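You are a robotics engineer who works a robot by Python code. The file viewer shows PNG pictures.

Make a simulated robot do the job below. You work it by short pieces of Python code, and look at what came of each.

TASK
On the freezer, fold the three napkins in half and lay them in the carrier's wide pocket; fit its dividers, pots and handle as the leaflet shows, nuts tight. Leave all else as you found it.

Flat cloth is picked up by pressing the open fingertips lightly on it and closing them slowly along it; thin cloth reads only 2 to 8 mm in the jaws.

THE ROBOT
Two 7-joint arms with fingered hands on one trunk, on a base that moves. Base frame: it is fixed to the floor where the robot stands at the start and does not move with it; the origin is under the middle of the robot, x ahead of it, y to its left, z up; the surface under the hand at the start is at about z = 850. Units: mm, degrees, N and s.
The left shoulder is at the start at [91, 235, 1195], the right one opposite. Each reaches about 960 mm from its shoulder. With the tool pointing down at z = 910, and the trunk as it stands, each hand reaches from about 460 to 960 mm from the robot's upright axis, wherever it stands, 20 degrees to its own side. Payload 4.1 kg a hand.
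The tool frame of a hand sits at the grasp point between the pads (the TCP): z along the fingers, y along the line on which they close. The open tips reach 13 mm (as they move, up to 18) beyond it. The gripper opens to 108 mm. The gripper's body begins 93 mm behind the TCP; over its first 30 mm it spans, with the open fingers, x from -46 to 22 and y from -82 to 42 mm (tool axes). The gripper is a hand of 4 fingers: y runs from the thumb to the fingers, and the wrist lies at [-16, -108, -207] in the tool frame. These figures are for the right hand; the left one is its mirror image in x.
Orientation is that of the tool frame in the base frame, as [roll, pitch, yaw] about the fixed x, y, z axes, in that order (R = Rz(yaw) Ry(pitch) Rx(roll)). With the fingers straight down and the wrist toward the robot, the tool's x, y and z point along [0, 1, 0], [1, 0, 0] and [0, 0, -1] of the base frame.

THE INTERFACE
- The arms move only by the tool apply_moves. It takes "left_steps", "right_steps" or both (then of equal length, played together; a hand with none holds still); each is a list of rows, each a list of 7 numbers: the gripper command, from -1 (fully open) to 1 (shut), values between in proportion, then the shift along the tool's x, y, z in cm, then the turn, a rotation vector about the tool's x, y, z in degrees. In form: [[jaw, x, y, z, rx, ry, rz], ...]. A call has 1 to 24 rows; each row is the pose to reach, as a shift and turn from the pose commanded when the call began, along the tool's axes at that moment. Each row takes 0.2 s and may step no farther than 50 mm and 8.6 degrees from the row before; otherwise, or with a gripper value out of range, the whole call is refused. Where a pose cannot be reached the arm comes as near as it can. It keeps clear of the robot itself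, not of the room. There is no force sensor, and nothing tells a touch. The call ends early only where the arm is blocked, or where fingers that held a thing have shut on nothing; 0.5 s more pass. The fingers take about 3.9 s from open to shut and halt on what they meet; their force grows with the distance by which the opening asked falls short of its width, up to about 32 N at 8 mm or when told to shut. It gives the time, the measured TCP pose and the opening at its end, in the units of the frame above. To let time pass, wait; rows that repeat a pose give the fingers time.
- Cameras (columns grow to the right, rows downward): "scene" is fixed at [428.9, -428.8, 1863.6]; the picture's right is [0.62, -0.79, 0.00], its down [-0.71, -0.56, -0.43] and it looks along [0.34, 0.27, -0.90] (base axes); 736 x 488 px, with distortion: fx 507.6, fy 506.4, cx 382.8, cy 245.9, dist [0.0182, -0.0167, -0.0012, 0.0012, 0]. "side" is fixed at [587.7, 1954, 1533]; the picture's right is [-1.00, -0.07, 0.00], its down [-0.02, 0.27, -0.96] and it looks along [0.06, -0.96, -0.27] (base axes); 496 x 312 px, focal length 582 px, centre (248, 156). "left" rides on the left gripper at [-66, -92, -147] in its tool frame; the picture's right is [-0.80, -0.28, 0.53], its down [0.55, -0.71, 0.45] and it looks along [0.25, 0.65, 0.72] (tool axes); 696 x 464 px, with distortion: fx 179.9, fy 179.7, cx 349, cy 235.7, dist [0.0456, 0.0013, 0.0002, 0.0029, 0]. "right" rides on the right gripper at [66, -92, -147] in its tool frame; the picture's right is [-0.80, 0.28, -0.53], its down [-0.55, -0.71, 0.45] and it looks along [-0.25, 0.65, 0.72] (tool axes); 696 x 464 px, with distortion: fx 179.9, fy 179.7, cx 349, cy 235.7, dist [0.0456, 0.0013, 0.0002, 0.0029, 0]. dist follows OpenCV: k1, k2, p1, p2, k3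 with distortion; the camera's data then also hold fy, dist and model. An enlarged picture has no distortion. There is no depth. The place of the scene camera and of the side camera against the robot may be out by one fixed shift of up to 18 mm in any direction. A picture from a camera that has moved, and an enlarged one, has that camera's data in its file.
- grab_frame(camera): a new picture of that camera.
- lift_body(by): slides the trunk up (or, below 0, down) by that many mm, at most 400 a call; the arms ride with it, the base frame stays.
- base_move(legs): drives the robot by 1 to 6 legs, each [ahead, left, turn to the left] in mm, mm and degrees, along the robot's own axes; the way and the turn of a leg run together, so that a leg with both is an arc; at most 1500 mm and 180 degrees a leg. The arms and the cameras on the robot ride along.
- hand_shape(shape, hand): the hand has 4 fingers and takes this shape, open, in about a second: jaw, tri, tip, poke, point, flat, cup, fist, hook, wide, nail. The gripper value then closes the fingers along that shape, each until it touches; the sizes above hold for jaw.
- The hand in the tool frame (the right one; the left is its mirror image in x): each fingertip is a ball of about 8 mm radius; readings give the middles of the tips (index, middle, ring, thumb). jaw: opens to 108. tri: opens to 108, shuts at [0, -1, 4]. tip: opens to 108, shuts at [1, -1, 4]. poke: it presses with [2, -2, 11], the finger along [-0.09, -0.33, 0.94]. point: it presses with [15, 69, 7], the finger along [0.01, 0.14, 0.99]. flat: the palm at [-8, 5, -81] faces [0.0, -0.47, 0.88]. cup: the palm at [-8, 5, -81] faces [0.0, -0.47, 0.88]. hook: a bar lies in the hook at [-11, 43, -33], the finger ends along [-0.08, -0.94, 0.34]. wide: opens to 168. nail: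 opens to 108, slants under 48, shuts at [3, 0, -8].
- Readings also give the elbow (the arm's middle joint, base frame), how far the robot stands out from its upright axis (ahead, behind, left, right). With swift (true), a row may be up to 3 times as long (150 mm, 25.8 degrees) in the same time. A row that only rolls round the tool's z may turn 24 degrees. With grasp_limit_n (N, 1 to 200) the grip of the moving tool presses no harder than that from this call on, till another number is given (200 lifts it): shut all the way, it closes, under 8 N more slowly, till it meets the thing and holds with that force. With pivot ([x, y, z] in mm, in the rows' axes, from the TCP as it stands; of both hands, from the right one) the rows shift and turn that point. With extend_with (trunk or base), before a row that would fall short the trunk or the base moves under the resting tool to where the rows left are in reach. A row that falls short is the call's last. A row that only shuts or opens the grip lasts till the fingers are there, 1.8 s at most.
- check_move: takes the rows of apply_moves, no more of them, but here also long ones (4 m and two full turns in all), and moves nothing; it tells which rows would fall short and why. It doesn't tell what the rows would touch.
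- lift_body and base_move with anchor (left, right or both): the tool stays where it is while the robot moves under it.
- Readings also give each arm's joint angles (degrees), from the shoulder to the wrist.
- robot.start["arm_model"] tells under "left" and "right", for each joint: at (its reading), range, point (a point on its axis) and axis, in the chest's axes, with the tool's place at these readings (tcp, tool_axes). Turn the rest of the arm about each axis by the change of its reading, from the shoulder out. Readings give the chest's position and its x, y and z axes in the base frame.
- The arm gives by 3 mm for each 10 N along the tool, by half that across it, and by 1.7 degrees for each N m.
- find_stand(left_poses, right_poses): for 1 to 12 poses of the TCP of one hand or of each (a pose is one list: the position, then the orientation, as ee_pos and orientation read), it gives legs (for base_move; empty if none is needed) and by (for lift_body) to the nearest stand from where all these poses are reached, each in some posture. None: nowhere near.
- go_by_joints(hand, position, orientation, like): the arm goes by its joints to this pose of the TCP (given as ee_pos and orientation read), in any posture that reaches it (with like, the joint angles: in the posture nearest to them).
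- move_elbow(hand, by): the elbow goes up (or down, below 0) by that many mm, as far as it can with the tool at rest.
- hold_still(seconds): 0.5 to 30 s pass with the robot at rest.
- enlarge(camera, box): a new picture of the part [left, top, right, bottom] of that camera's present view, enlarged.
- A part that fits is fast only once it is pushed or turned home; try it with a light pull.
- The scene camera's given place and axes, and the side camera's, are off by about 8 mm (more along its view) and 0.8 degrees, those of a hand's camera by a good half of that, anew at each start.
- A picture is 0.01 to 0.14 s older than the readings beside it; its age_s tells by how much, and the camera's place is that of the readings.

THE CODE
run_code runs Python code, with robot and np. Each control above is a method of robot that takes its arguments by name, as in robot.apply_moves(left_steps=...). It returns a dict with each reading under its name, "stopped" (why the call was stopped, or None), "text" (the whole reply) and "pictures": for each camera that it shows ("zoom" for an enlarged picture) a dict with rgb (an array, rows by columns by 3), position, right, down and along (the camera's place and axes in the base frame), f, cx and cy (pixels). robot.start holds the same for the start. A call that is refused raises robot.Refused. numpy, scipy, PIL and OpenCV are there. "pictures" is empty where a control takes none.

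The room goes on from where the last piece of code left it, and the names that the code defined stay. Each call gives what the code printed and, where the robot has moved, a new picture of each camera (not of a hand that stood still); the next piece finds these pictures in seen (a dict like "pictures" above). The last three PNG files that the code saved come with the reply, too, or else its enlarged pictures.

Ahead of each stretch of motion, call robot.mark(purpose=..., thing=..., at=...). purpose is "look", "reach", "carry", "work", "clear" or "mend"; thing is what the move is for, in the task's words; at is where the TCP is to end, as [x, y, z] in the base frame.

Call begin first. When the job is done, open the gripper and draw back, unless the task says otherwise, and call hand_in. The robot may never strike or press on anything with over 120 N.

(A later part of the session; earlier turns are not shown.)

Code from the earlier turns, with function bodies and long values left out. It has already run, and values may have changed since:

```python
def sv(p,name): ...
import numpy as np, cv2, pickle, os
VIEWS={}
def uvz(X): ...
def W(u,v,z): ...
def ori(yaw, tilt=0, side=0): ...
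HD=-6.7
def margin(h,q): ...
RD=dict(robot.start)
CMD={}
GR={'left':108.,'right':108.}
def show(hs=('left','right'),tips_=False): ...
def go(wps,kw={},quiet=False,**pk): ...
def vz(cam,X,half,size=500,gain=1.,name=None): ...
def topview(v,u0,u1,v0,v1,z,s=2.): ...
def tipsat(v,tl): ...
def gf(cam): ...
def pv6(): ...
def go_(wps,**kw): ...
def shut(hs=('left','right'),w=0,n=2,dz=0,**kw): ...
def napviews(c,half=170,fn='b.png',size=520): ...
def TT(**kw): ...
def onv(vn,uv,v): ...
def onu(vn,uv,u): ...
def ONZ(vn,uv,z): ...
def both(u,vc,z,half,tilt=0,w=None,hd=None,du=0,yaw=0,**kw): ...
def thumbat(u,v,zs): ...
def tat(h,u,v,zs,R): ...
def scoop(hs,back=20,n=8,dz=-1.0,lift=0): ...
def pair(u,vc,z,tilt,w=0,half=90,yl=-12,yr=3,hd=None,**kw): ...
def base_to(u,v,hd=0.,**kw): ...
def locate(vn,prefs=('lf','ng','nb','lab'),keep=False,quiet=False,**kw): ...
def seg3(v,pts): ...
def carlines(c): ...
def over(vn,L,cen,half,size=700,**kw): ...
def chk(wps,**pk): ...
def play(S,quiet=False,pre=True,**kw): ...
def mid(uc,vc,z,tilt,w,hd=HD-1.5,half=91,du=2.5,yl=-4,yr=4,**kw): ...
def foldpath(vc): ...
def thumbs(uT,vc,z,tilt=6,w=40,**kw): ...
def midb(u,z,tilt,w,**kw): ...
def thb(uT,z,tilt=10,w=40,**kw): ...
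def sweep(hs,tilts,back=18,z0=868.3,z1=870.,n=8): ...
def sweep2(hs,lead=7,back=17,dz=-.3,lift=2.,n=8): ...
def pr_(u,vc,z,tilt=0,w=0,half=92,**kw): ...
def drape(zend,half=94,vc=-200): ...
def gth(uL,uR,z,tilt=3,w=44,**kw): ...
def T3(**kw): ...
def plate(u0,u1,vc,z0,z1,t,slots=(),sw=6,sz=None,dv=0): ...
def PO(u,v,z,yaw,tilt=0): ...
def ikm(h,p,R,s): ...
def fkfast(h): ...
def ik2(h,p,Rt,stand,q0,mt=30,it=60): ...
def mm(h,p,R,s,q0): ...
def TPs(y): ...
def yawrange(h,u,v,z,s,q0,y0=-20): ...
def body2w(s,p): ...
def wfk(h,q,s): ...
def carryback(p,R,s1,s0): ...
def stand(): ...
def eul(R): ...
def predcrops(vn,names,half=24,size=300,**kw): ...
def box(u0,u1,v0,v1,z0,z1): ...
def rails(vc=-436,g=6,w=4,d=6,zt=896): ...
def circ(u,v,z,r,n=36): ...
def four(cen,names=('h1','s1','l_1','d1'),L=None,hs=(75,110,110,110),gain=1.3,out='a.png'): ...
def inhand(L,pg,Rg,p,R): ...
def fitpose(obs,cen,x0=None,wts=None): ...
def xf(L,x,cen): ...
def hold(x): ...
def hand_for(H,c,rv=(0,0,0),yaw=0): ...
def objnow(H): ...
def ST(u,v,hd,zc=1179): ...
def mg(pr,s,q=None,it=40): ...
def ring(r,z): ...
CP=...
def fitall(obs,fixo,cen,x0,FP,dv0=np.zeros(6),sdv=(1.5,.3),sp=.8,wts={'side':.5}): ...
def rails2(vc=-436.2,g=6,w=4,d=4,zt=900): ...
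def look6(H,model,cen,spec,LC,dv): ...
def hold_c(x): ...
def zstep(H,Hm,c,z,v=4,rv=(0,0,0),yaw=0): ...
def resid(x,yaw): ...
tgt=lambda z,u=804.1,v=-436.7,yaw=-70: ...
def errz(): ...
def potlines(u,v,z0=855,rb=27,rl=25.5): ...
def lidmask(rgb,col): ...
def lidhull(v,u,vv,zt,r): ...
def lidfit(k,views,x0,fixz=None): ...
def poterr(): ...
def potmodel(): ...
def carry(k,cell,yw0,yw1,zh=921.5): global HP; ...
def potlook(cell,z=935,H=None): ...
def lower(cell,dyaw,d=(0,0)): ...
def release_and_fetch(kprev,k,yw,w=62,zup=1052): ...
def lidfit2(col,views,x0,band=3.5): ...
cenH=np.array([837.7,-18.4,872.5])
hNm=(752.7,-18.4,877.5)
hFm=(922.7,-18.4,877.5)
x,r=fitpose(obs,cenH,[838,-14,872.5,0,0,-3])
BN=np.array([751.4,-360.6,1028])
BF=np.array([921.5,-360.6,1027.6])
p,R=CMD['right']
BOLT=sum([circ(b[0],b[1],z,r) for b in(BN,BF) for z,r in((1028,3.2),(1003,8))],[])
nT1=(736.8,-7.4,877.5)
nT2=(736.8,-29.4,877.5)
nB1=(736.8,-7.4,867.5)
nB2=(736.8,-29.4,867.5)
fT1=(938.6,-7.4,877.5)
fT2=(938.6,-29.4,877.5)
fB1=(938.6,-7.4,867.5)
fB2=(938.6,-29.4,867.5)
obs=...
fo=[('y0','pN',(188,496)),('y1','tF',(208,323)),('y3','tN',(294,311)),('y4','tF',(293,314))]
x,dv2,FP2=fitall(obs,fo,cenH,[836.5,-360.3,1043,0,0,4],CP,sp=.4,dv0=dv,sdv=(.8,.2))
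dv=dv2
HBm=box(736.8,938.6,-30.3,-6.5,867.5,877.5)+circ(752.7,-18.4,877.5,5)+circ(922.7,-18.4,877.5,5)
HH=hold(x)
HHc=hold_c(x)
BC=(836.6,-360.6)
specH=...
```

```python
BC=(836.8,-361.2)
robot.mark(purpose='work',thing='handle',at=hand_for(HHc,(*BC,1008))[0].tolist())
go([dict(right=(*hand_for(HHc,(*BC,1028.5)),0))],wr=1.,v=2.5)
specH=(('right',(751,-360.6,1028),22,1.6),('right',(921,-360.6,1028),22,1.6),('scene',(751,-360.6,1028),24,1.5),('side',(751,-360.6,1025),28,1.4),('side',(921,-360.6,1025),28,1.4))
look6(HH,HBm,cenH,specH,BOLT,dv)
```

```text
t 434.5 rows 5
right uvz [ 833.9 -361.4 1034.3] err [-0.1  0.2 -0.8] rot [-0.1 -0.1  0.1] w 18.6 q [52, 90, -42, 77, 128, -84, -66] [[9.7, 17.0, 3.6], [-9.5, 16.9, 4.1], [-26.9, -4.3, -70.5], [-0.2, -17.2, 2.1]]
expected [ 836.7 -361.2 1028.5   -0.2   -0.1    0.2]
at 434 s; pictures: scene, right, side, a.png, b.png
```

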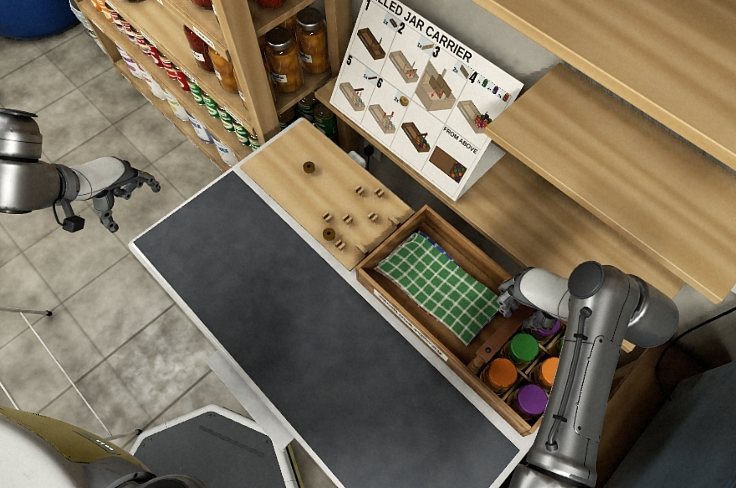

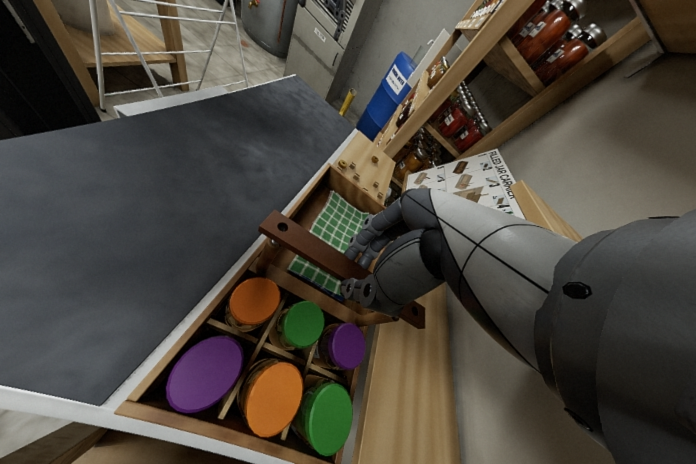

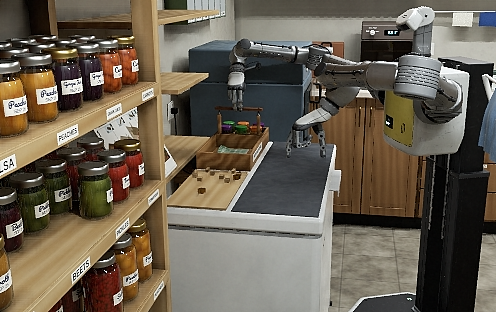

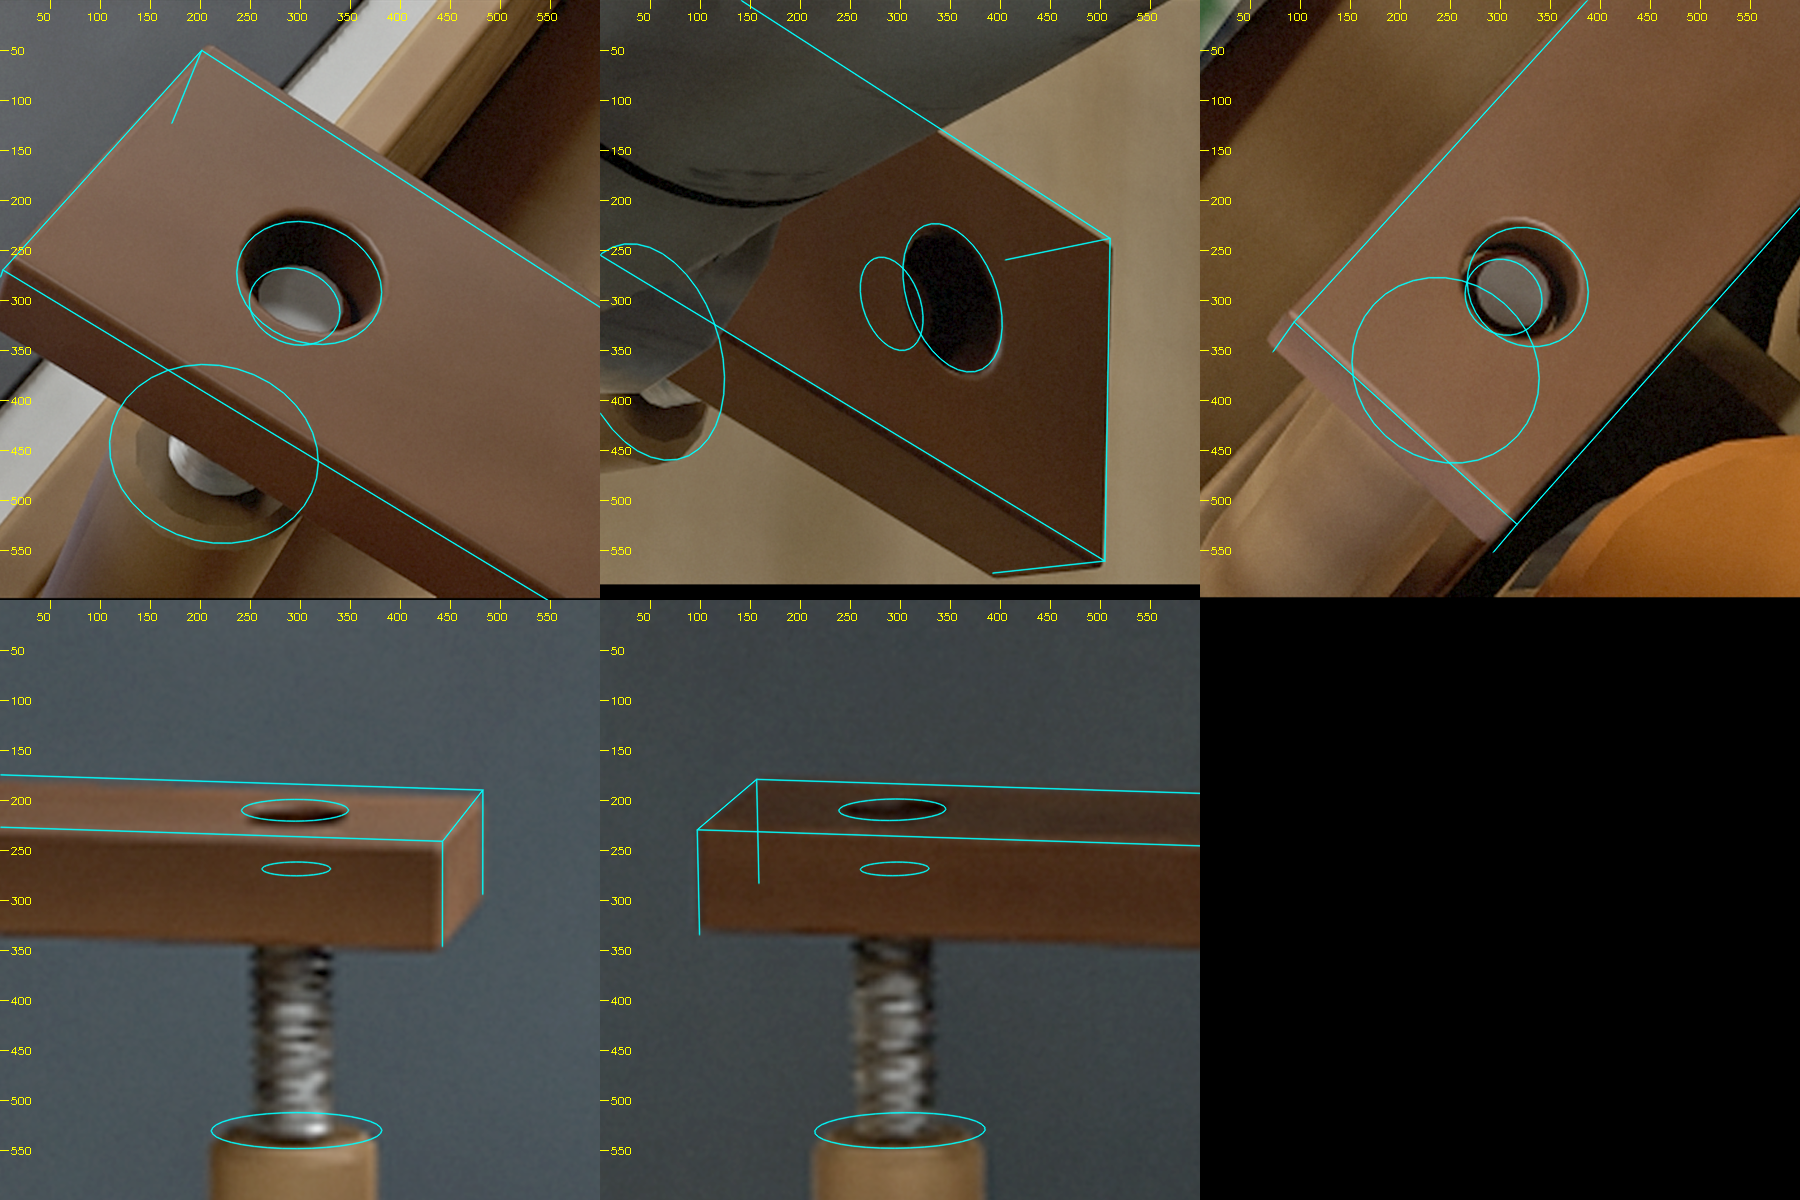

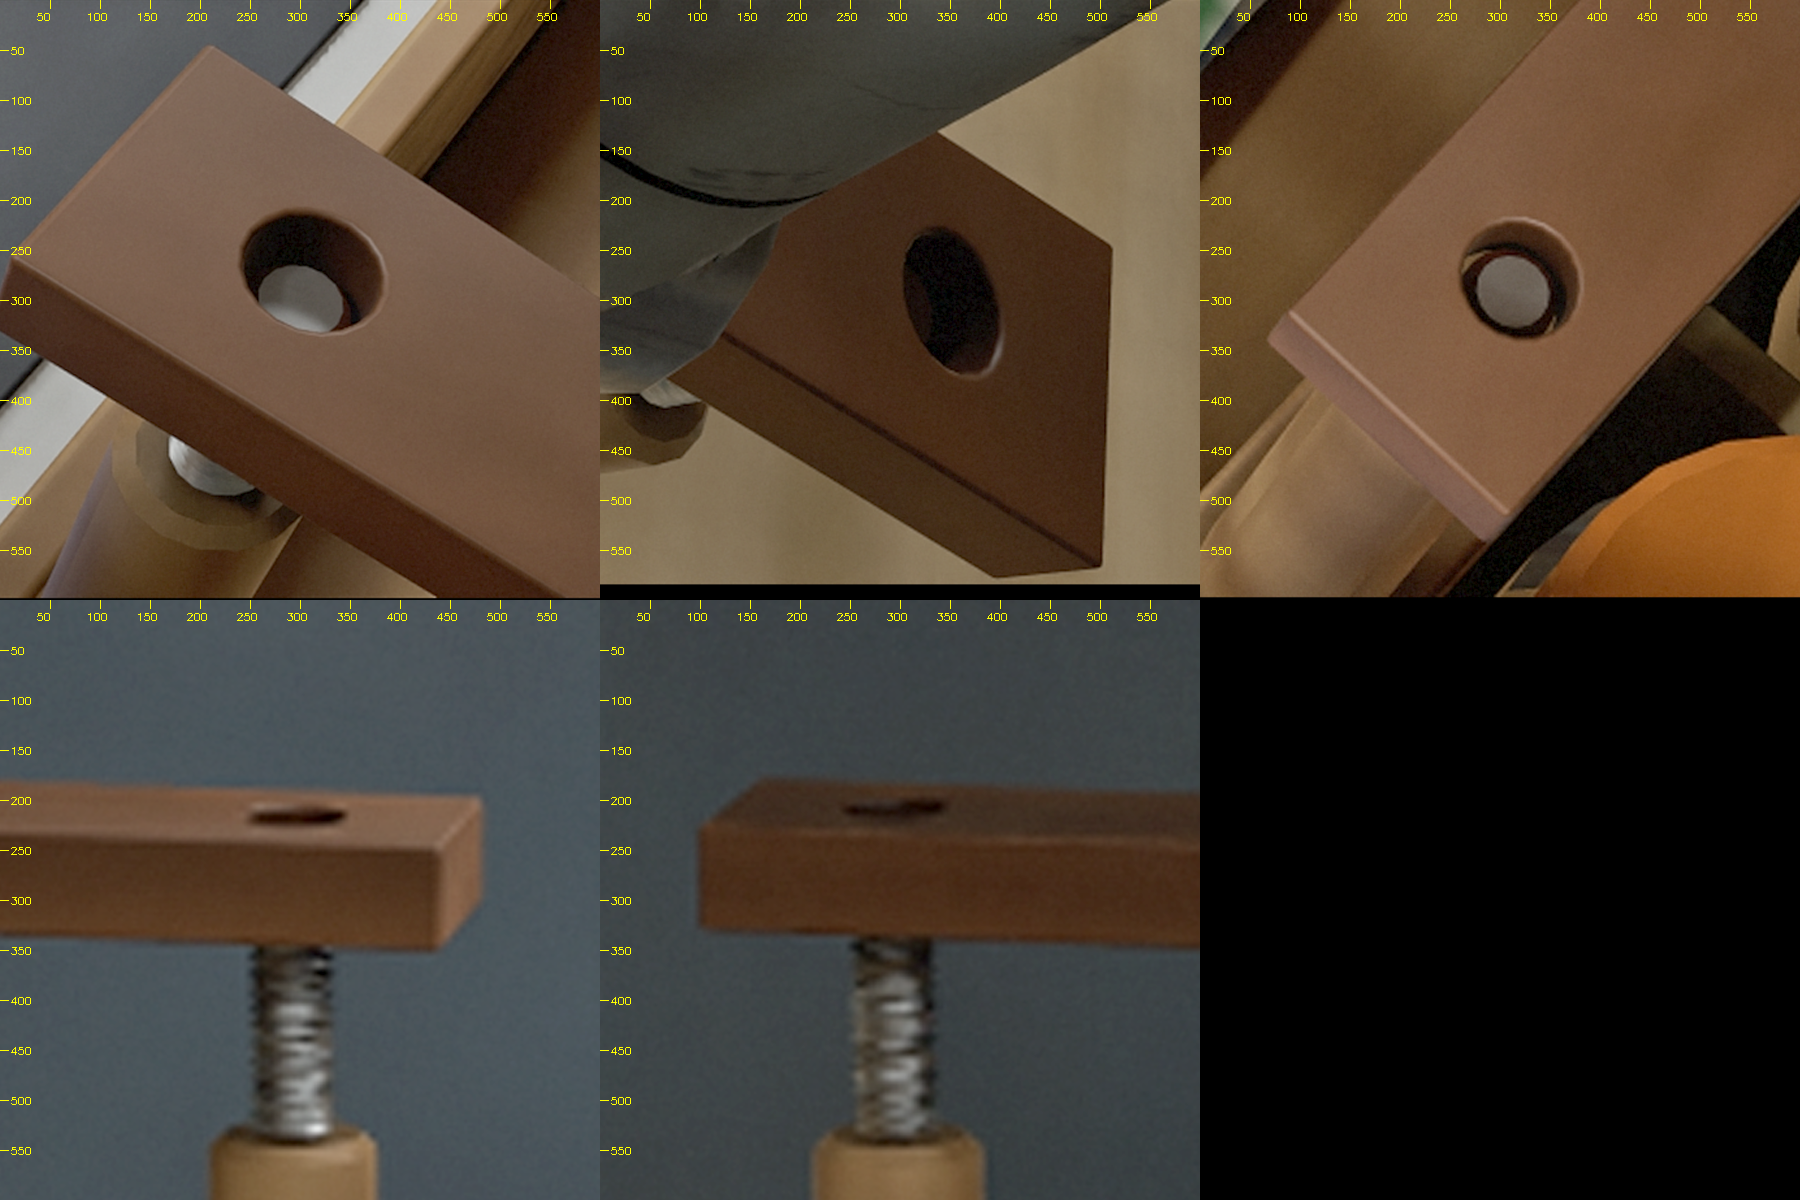

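```python
go([dict(right=(*hand_for(HHc,(*BC,1011)),0),v=7,b=0),dict(right=(*hand_for(HHc,(*BC,1003.5)),0),v=4)])
specH=(('right',(751,-360.6,1013),25,1.6),('right',(921,-360.6,1013),25,1.6),('scene',(751,-360.6,1013),26,1.5),('side',(751,-360.6,1013),28,1.4),('side',(921,-360.6,1013),28,1.4),('side',(836,-360.6,1013),40,1.4))
look6(HH,HBm,cenH,specH,BOLT,dv)
```

```text
t 436.2 rows 6
right uvz [ 833.2 -361.4 1013. ] err [-0.8  0.2  2.9] rot [-0.1 -0.2  0.1] w 18.6 q [50, 90, -42, 78, 128, -82, -67] [[9.7, 17.0, 3.6], [-9.6, 17.6, 4.1], [-26.9, -4.3, -70.5], [-0.2, -17.2, 2.1]]
expected [ 836.  -361.2 1007.2   -0.2   -0.2    0.2]
at 436 s; pictures: scene, right, side, a.png, b.png
```

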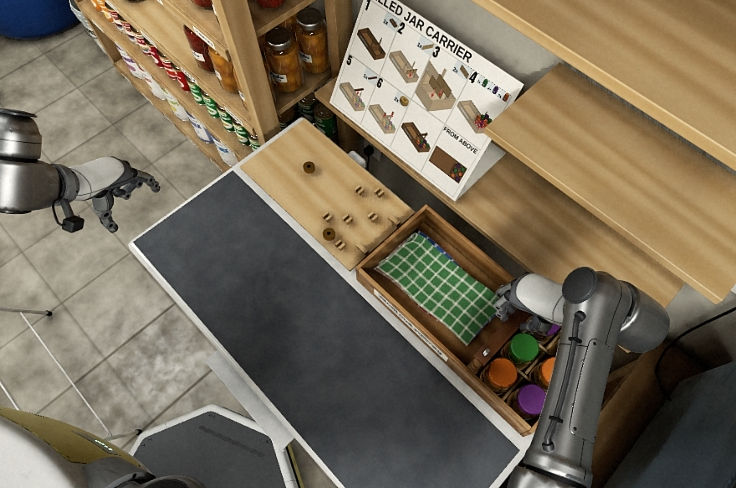

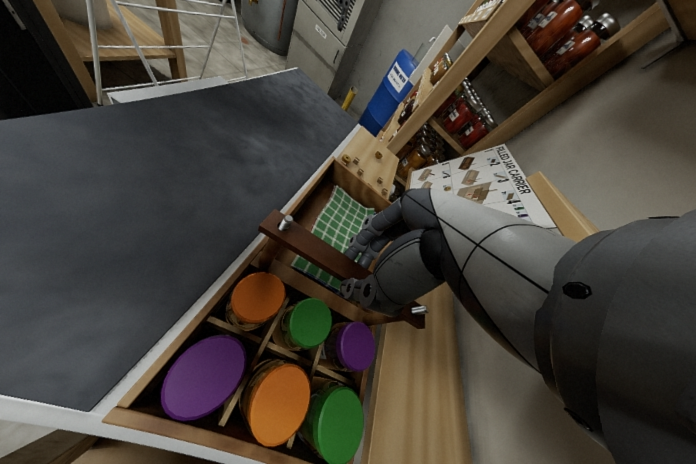

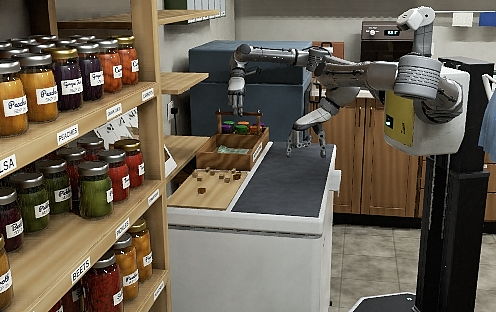

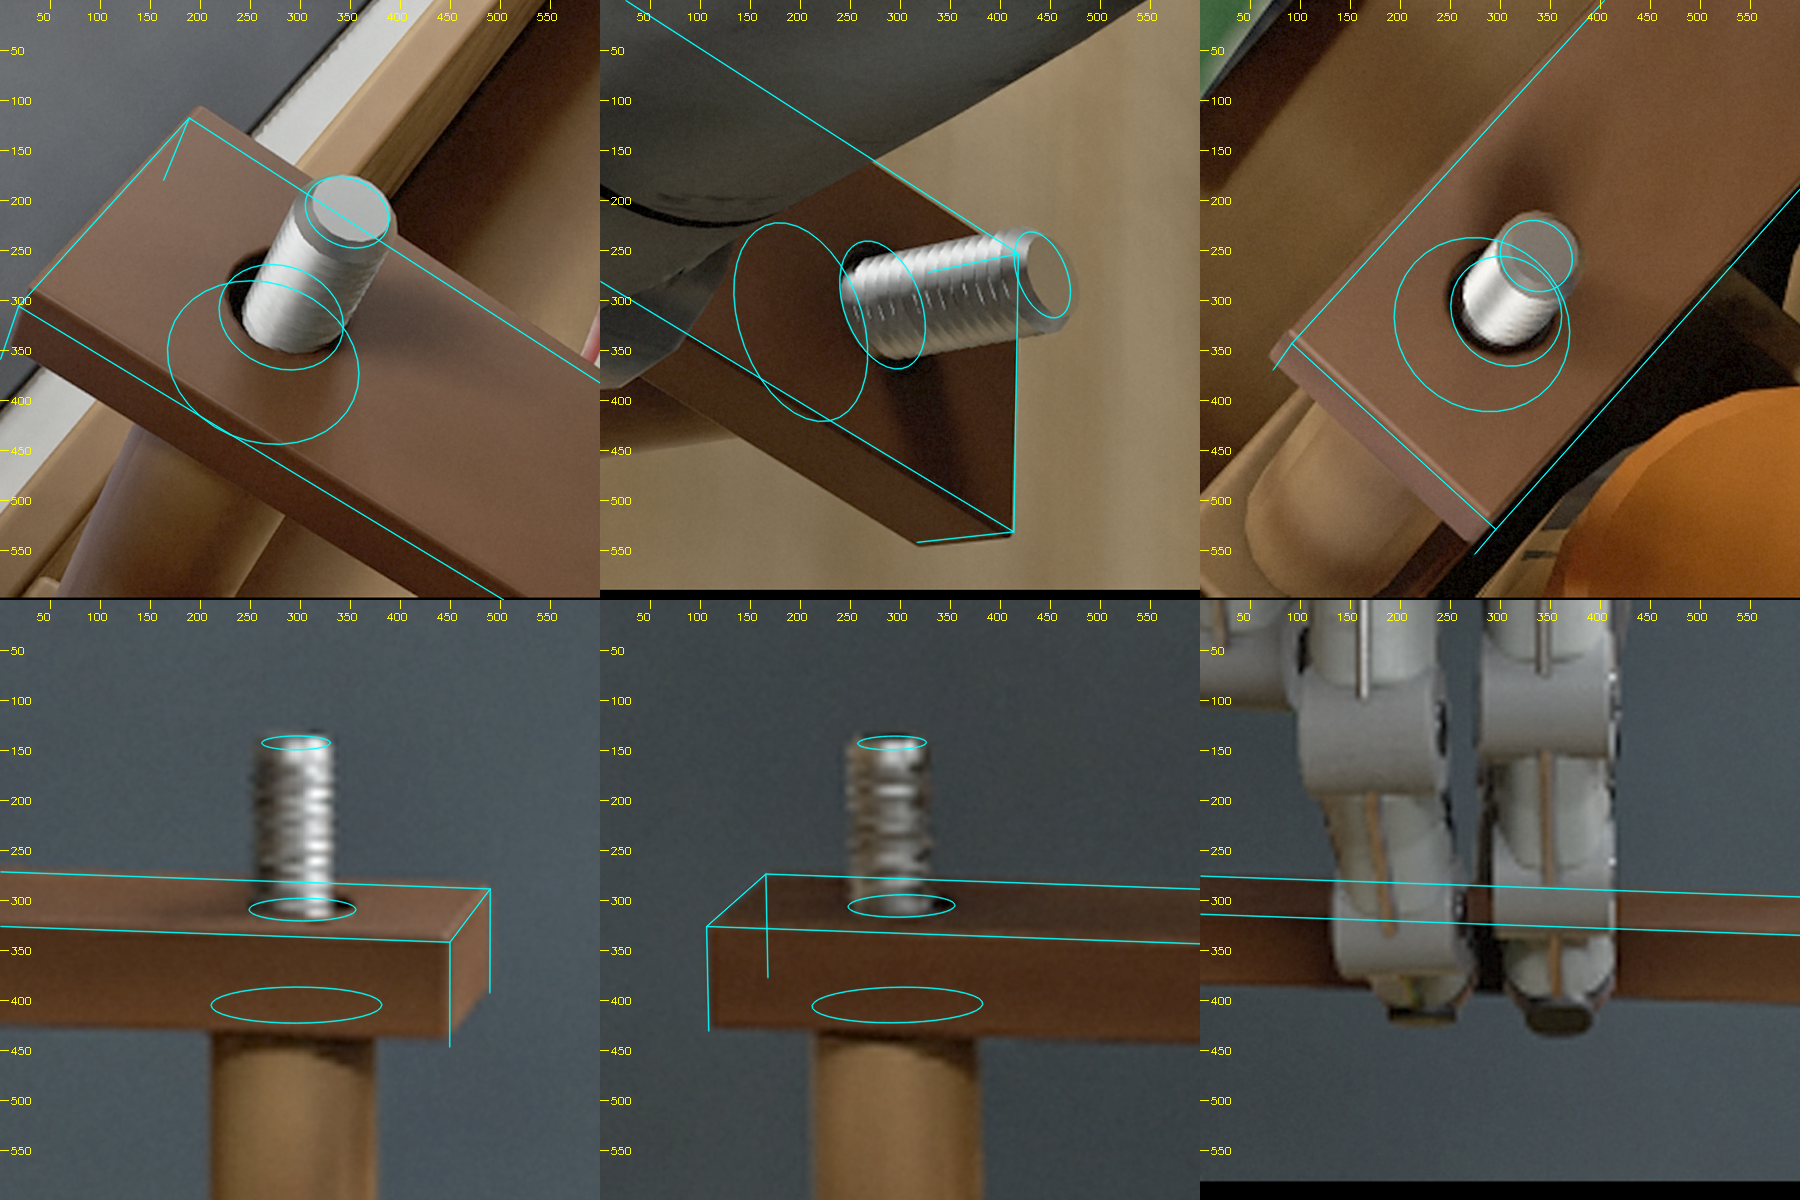

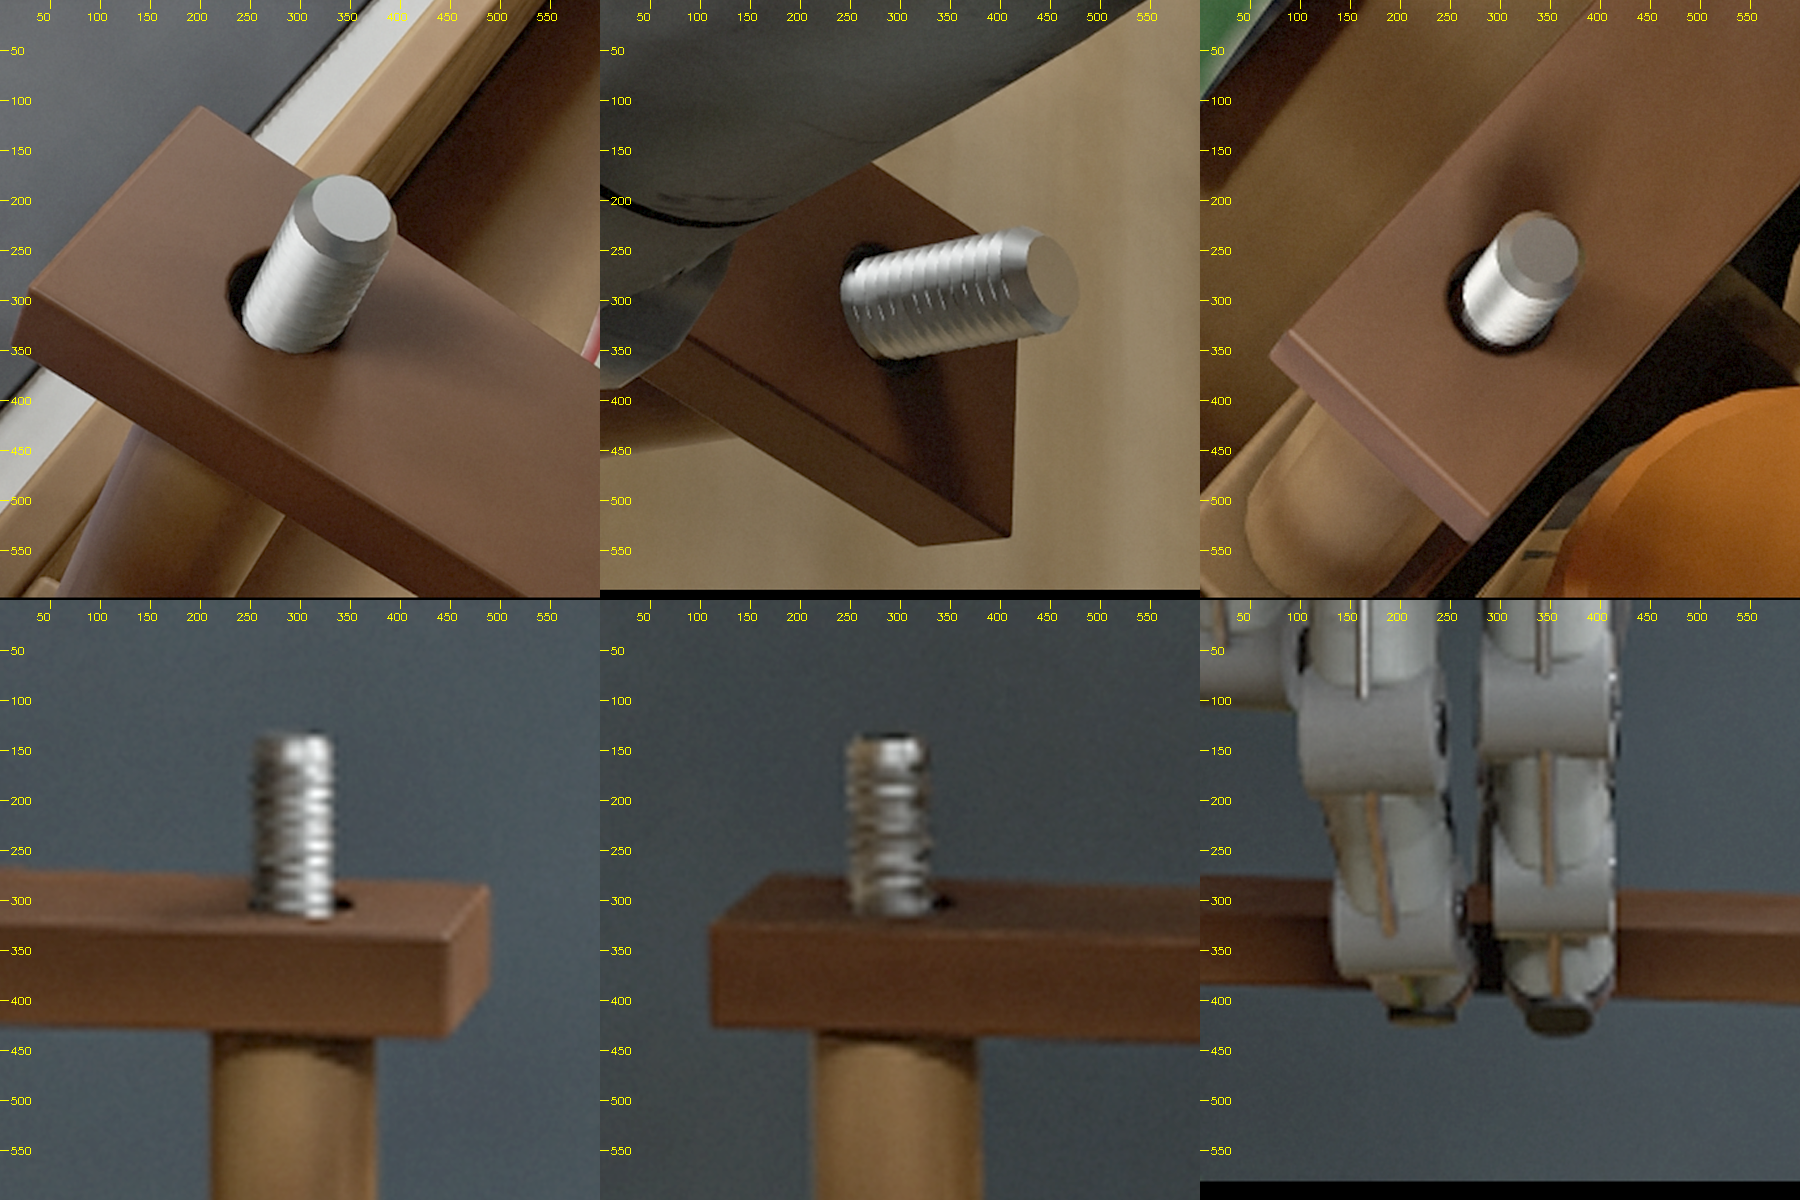

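```python
vz('scene',W(800,100,862),150,size=1200,name='tr',gain=1.2); sv(topview(VIEWS['tr'],715,885,0,250,867,4),'a.png')
s=stand()
for nm,b in (('near',BN),('far',BF)):
    q=np.array([50,90,-42,78,128,-82,-67.]); out=[]
    for y in range(90,221,20):
        q,e=ik2('right',*PO(b[0],b[1],1035,y),s,q,mt=15); out.append((y,round(e,1),int(margin('right',q)),q.round().astype(int).tolist()))
    q=np.array([50,90,-42,78,128,-82,-67.]); o2=[]
    for y in range(70,-151,-20):
        q,e=ik2('right',*PO(b[0],b[1],1035,y),s,q,mt=15); o2.append((y,round(e,1),int(margin('right',q)),q.round().astype(int).tolist()))
    print(nm); [print(o) for o in out[::-1]+o2]
print(RD["right joints allow a turn about the tool's z of"])
```

```text
near
(210, np.float64(0.0), 5, [108, 83, -118, 93, 122, -108, -167])
(190, np.float64(0.0), 10, [112, 80, -127, 85, 134, -104, -156])
(170, np.float64(0.0), 8, [102, 85, -111, 81, 138, -106, -137])
(150, np.float64(0.0), 8, [78, 90, -77, 81, 136, -107, -115])
(130, np.float64(0.0), 12, [51, 91, -41, 83, 133, -103, -93])
(110, np.float64(0.0), 26, [45, 97, -39, 88, 136, -88, -80])
(90, np.float64(0.0), 25, [41, 105, -41, 95, 139, -72, -67])
(70, np.float64(0.0), 27, [38, 112, -43, 104, 137, -54, -49])
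(50, np.float64(0.0), 29, [34, 118, -44, 113, 126, -39, -24])
(30, np.float64(0.0), 21, [22, 123, -40, 122, 101, -27, 17])
(10, np.float64(0.0), 16, [16, 126, -39, 128, 70, -29, 63])
(-10, np.float64(0.0), 13, [17, 122, -34, 130, 62, -48, 87])
(-30, np.float64(0.0), 13, [15, 111, -23, 131, 63, -75, 101])
(-50, np.float64(0.0), 12, [27, 97, -25, 129, 63, -102, 114])
(-70, np.float64(0.0), 8, [66, 98, -68, 126, 73, -106, 135])
(-90, np.float64(0.0), 9, [99, 94, -105, 119, 86, -106, 153])
(-110, np.float64(0.0), 5, [118, 86, -129, 110, 101, -101, 167])
(-130, np.float64(13.0), 1, [125, 77, -144, 100, 118, -95, 171])
(-150, np.float64(54.5), 1, [125, 72, -146, 91, 133, -95, 171])
far
(210, np.float64(84.7), 1, [86, 52, -88, 25, 95, -114, -171])
(190, np.float64(67.4), 1, [86, 49, -78, 13, 93, -114, -171])
(170, np.float64(62.1), 1, [86, 51, -67, 13, 93, -114, -165])
(150, np.float64(54.6), 1, [84, 54, -54, 13, 92, -114, -143])
(130, np.float64(34.9), 1, [82, 56, -43, 13, 92, -114, -124])
(110, np.float64(16.2), 1, [80, 58, -35, 13, 91, -114, -107])
(90, np.float64(0.0), 16, [70, 70, -44, 37, 112, -99, -79])
(70, np.float64(0.0), 35, [60, 80, -44, 60, 116, -80, -54])
(50, np.float64(0.1), 51, [56, 87, -48, 75, 111, -63, -29])
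(30, np.float64(0.0), 54, [55, 92, -53, 87, 97, -53, 3])
(10, np.float64(0.0), 49, [56, 93, -57, 94, 78, -54, 35])
(-10, np.float64(0.0), 46, [57, 92, -59, 97, 66, -64, 62])
(-30, np.float64(0.0), 36, [60, 87, -60, 97, 60, -78, 81])
(-50, np.float64(0.0), 22, [63, 82, -61, 93, 58, -93, 98])
(-70, np.float64(0.0), 11, [70, 77, -67, 85, 62, -103, 113])
(-90, np.float64(0.0), 11, [86, 73, -91, 76, 77, -104, 130])
(-110, np.float64(0.0), 11, [96, 65, -111, 61, 96, -104, 141])
(-130, np.float64(0.0), 9, [97, 51, -133, 35, 122, -106, 142])
(-150, np.float64(34.4), 1, [86, 45, -94, 11, 94, -114, 150])
[220.0, -110.0]
at 436 s; pictures: a.png
```

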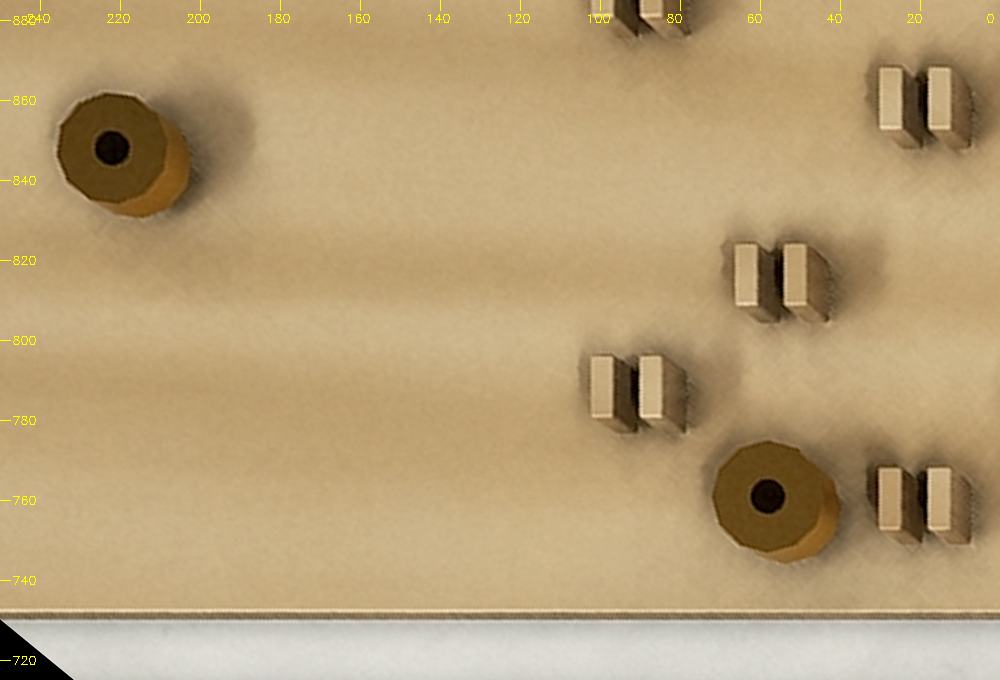

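```python
N1=(760.0,56.4); N2=(846.9,220.0)
p,R=hand_for(HHc,(*BC,1007))
robot.mark(purpose='clear',thing='handle',at=W(833,-355,1055).tolist())
go([dict(right=(p,R,36),gv=100)],quiet=True)
robot.mark(purpose='reach',thing='nut',at=W(*N1,873.5).tolist())
R5=ori(HD+6)
go([dict(right=(p+[0,0,25],R,37),v=16,b=8),dict(right=(W(830,-330,1060),ori(HD+84),38),b=25),dict(right=(W(780,-100,1030),ori(HD+35),38),b=80),dict(right=(W(*N1,960),R5,38),b=35),dict(right=(W(*N1,896),R5,38),v=22)])
def nutlines(u,v,zt): return circ(u,v,zt,13.8,12)+circ(u,v,zt-10,13.8,12)+circ(u,v,zt,4.2)+circ(u,v,zt-15,8)
four((*N1,880),hs=(50,55,50,50),L=nutlines(*N1,870.5))
```

```text
t 442.1 rows 19
right uvz [759.8  56.7 895.4] err [-0.2  0.3 -0.6] rot [ 0.1  0.  -0.1] w 36.9 q [62, 49, -70, 116, 37, -90, 95] [[9.4, 25.8, 4.5], [-8.8, 26.1, 4.1], [-26.9, -7.4, -60.0], [-1.9, -27.1, 3.0]]
at 442 s; pictures: scene, right, side, a.png
```

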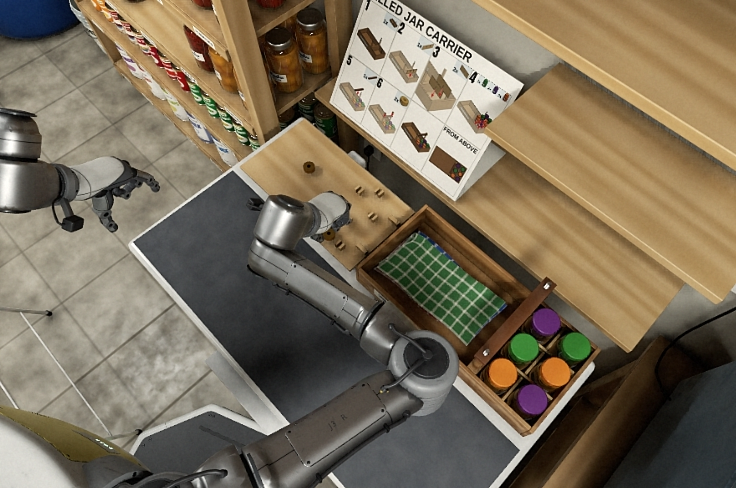

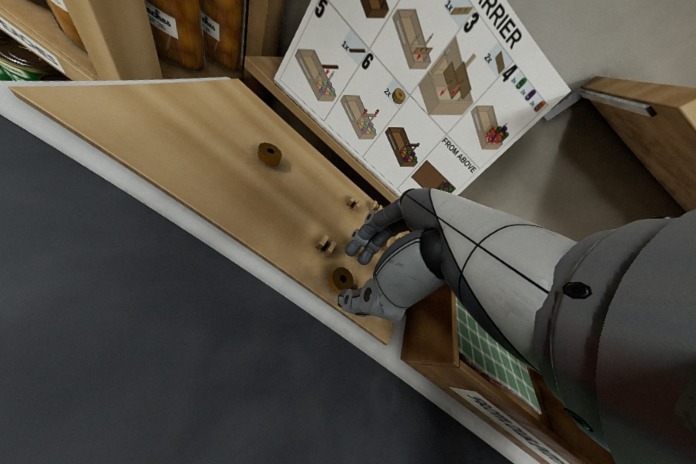

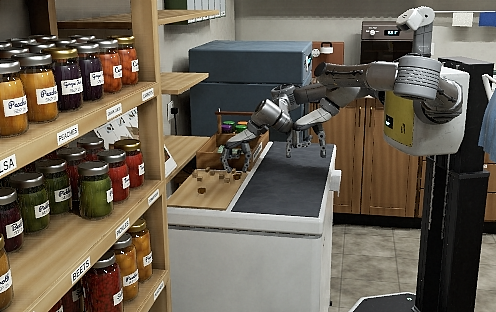

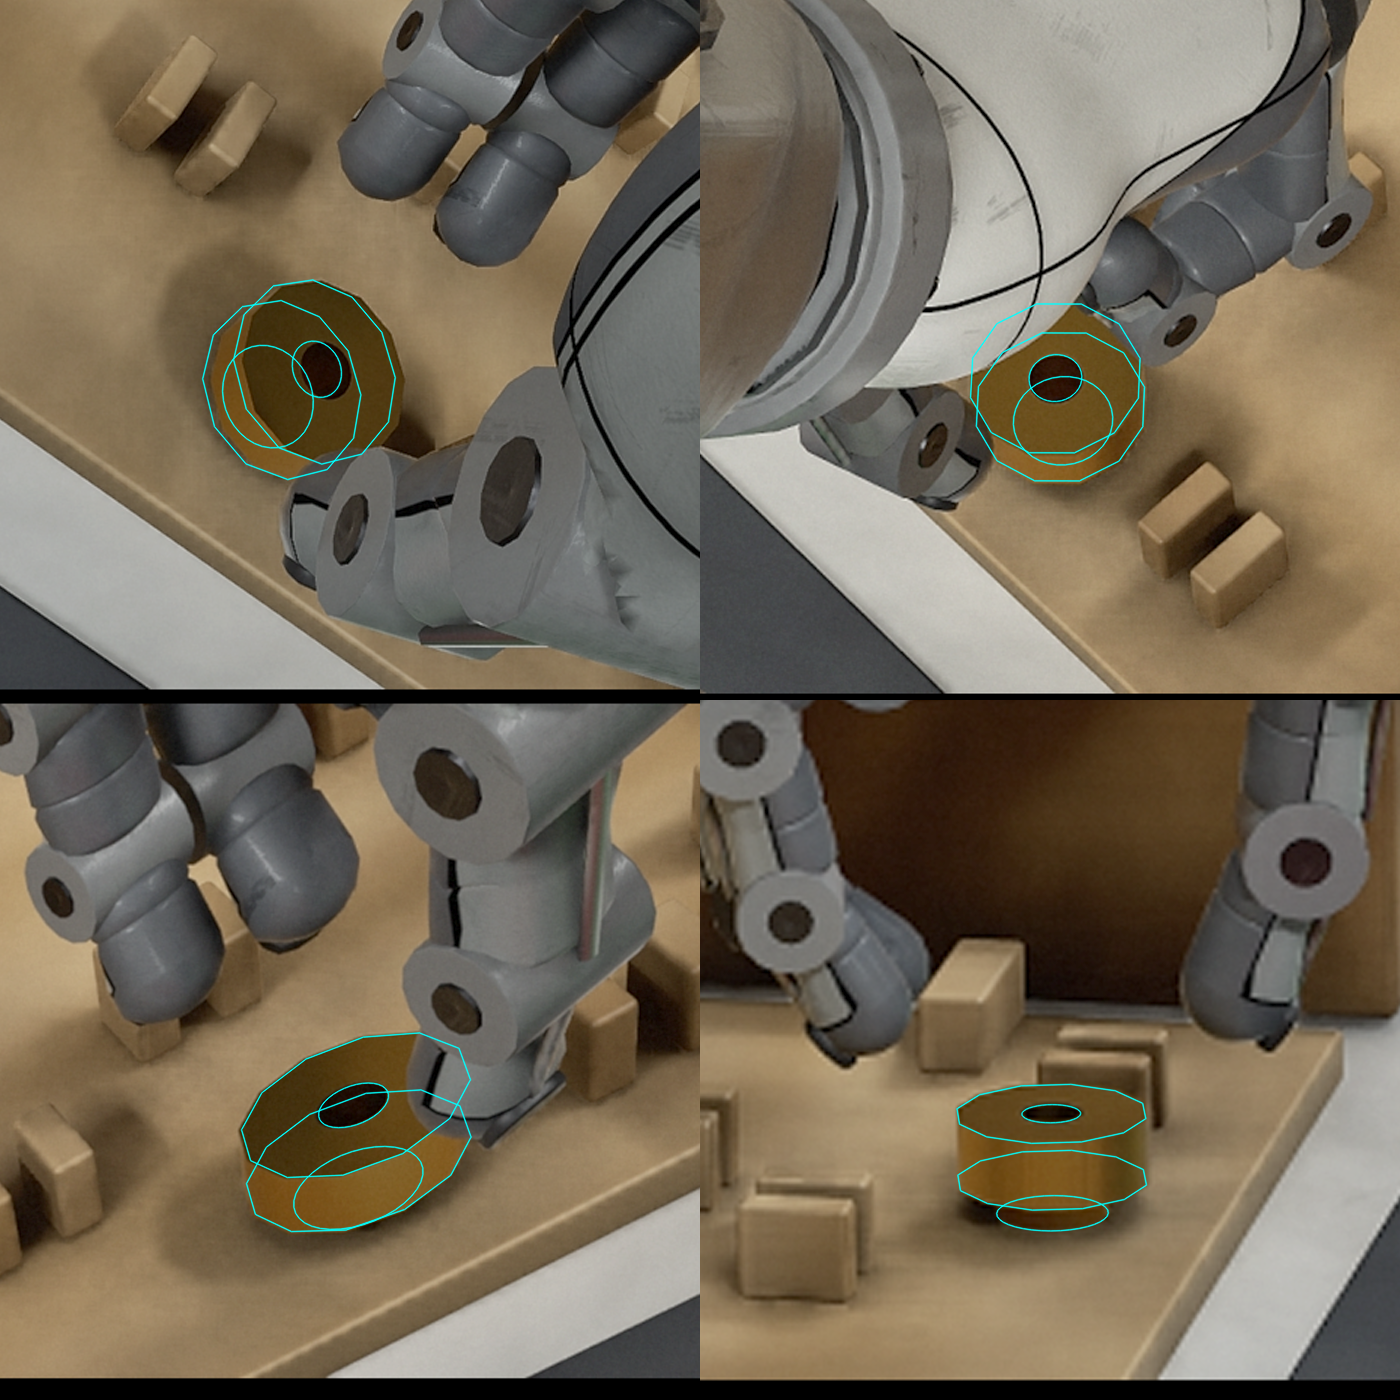

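```python
show(('right',),True); print(RD['t'],uvz(CMD['right'][0]),GR)
assert abs(uvz(CMD['right'][0])[2]-896)<1
robot.mark(purpose='reach',thing='nut',at=W(*N1,873).tolist())
go([dict(right=(W(N1[0]+.3,N1[1]-.2,873.2),R5,37))],v=9)
if abs(poterr()).max()<1.6: shut(('right',),n=1)
four((*N1,870),hs=(40,45,40,40),L=nutlines(*N1,870.5))
```

```text
right uvz [759.8  56.7 895.4] err [-0.2  0.3 -0.6] rot [ 0.1  0.  -0.1] w 36.9 q [62, 49, -70, 116, 37, -90, 95] [[9.4, 25.8, 4.5], [-8.8, 26.1, 4.1], [-26.9, -7.4, -60.0], [-1.9, -27.1, 3.0]]
442.1 [760.   56.4 896. ] {'left': np.float64(90.0), 'right': np.float64(38.0)}
t 443.2 rows 4
right uvz [760.5  56.4 872.8] err [ 0.2  0.2 -0.4] rot [ 0.  -0.  -0.1] w 36.9 q [60, 48, -71, 114, 34, -89, 96] [[9.4, 25.8, 4.5], [-8.8, 26.1, 4.1], [-26.9, -7.4, -60.0], [-1.9, -27.1, 3.0]]
t 444.7 rows 1
right uvz [759.9  57.  872.7] err [-0.4  0.8 -0.5] rot [ 0.1  0.  -0.1] w 15.6 q [60, 48, -71, 114, 34, -89, 96] [[11.2, 16.1, 3.8], [-6.9, 15.7, 4.0], [-27.0, -7.8, -65.2], [-0.3, -16.6, 3.6]]
at 445 s; pictures: scene, right, side, a.png
```

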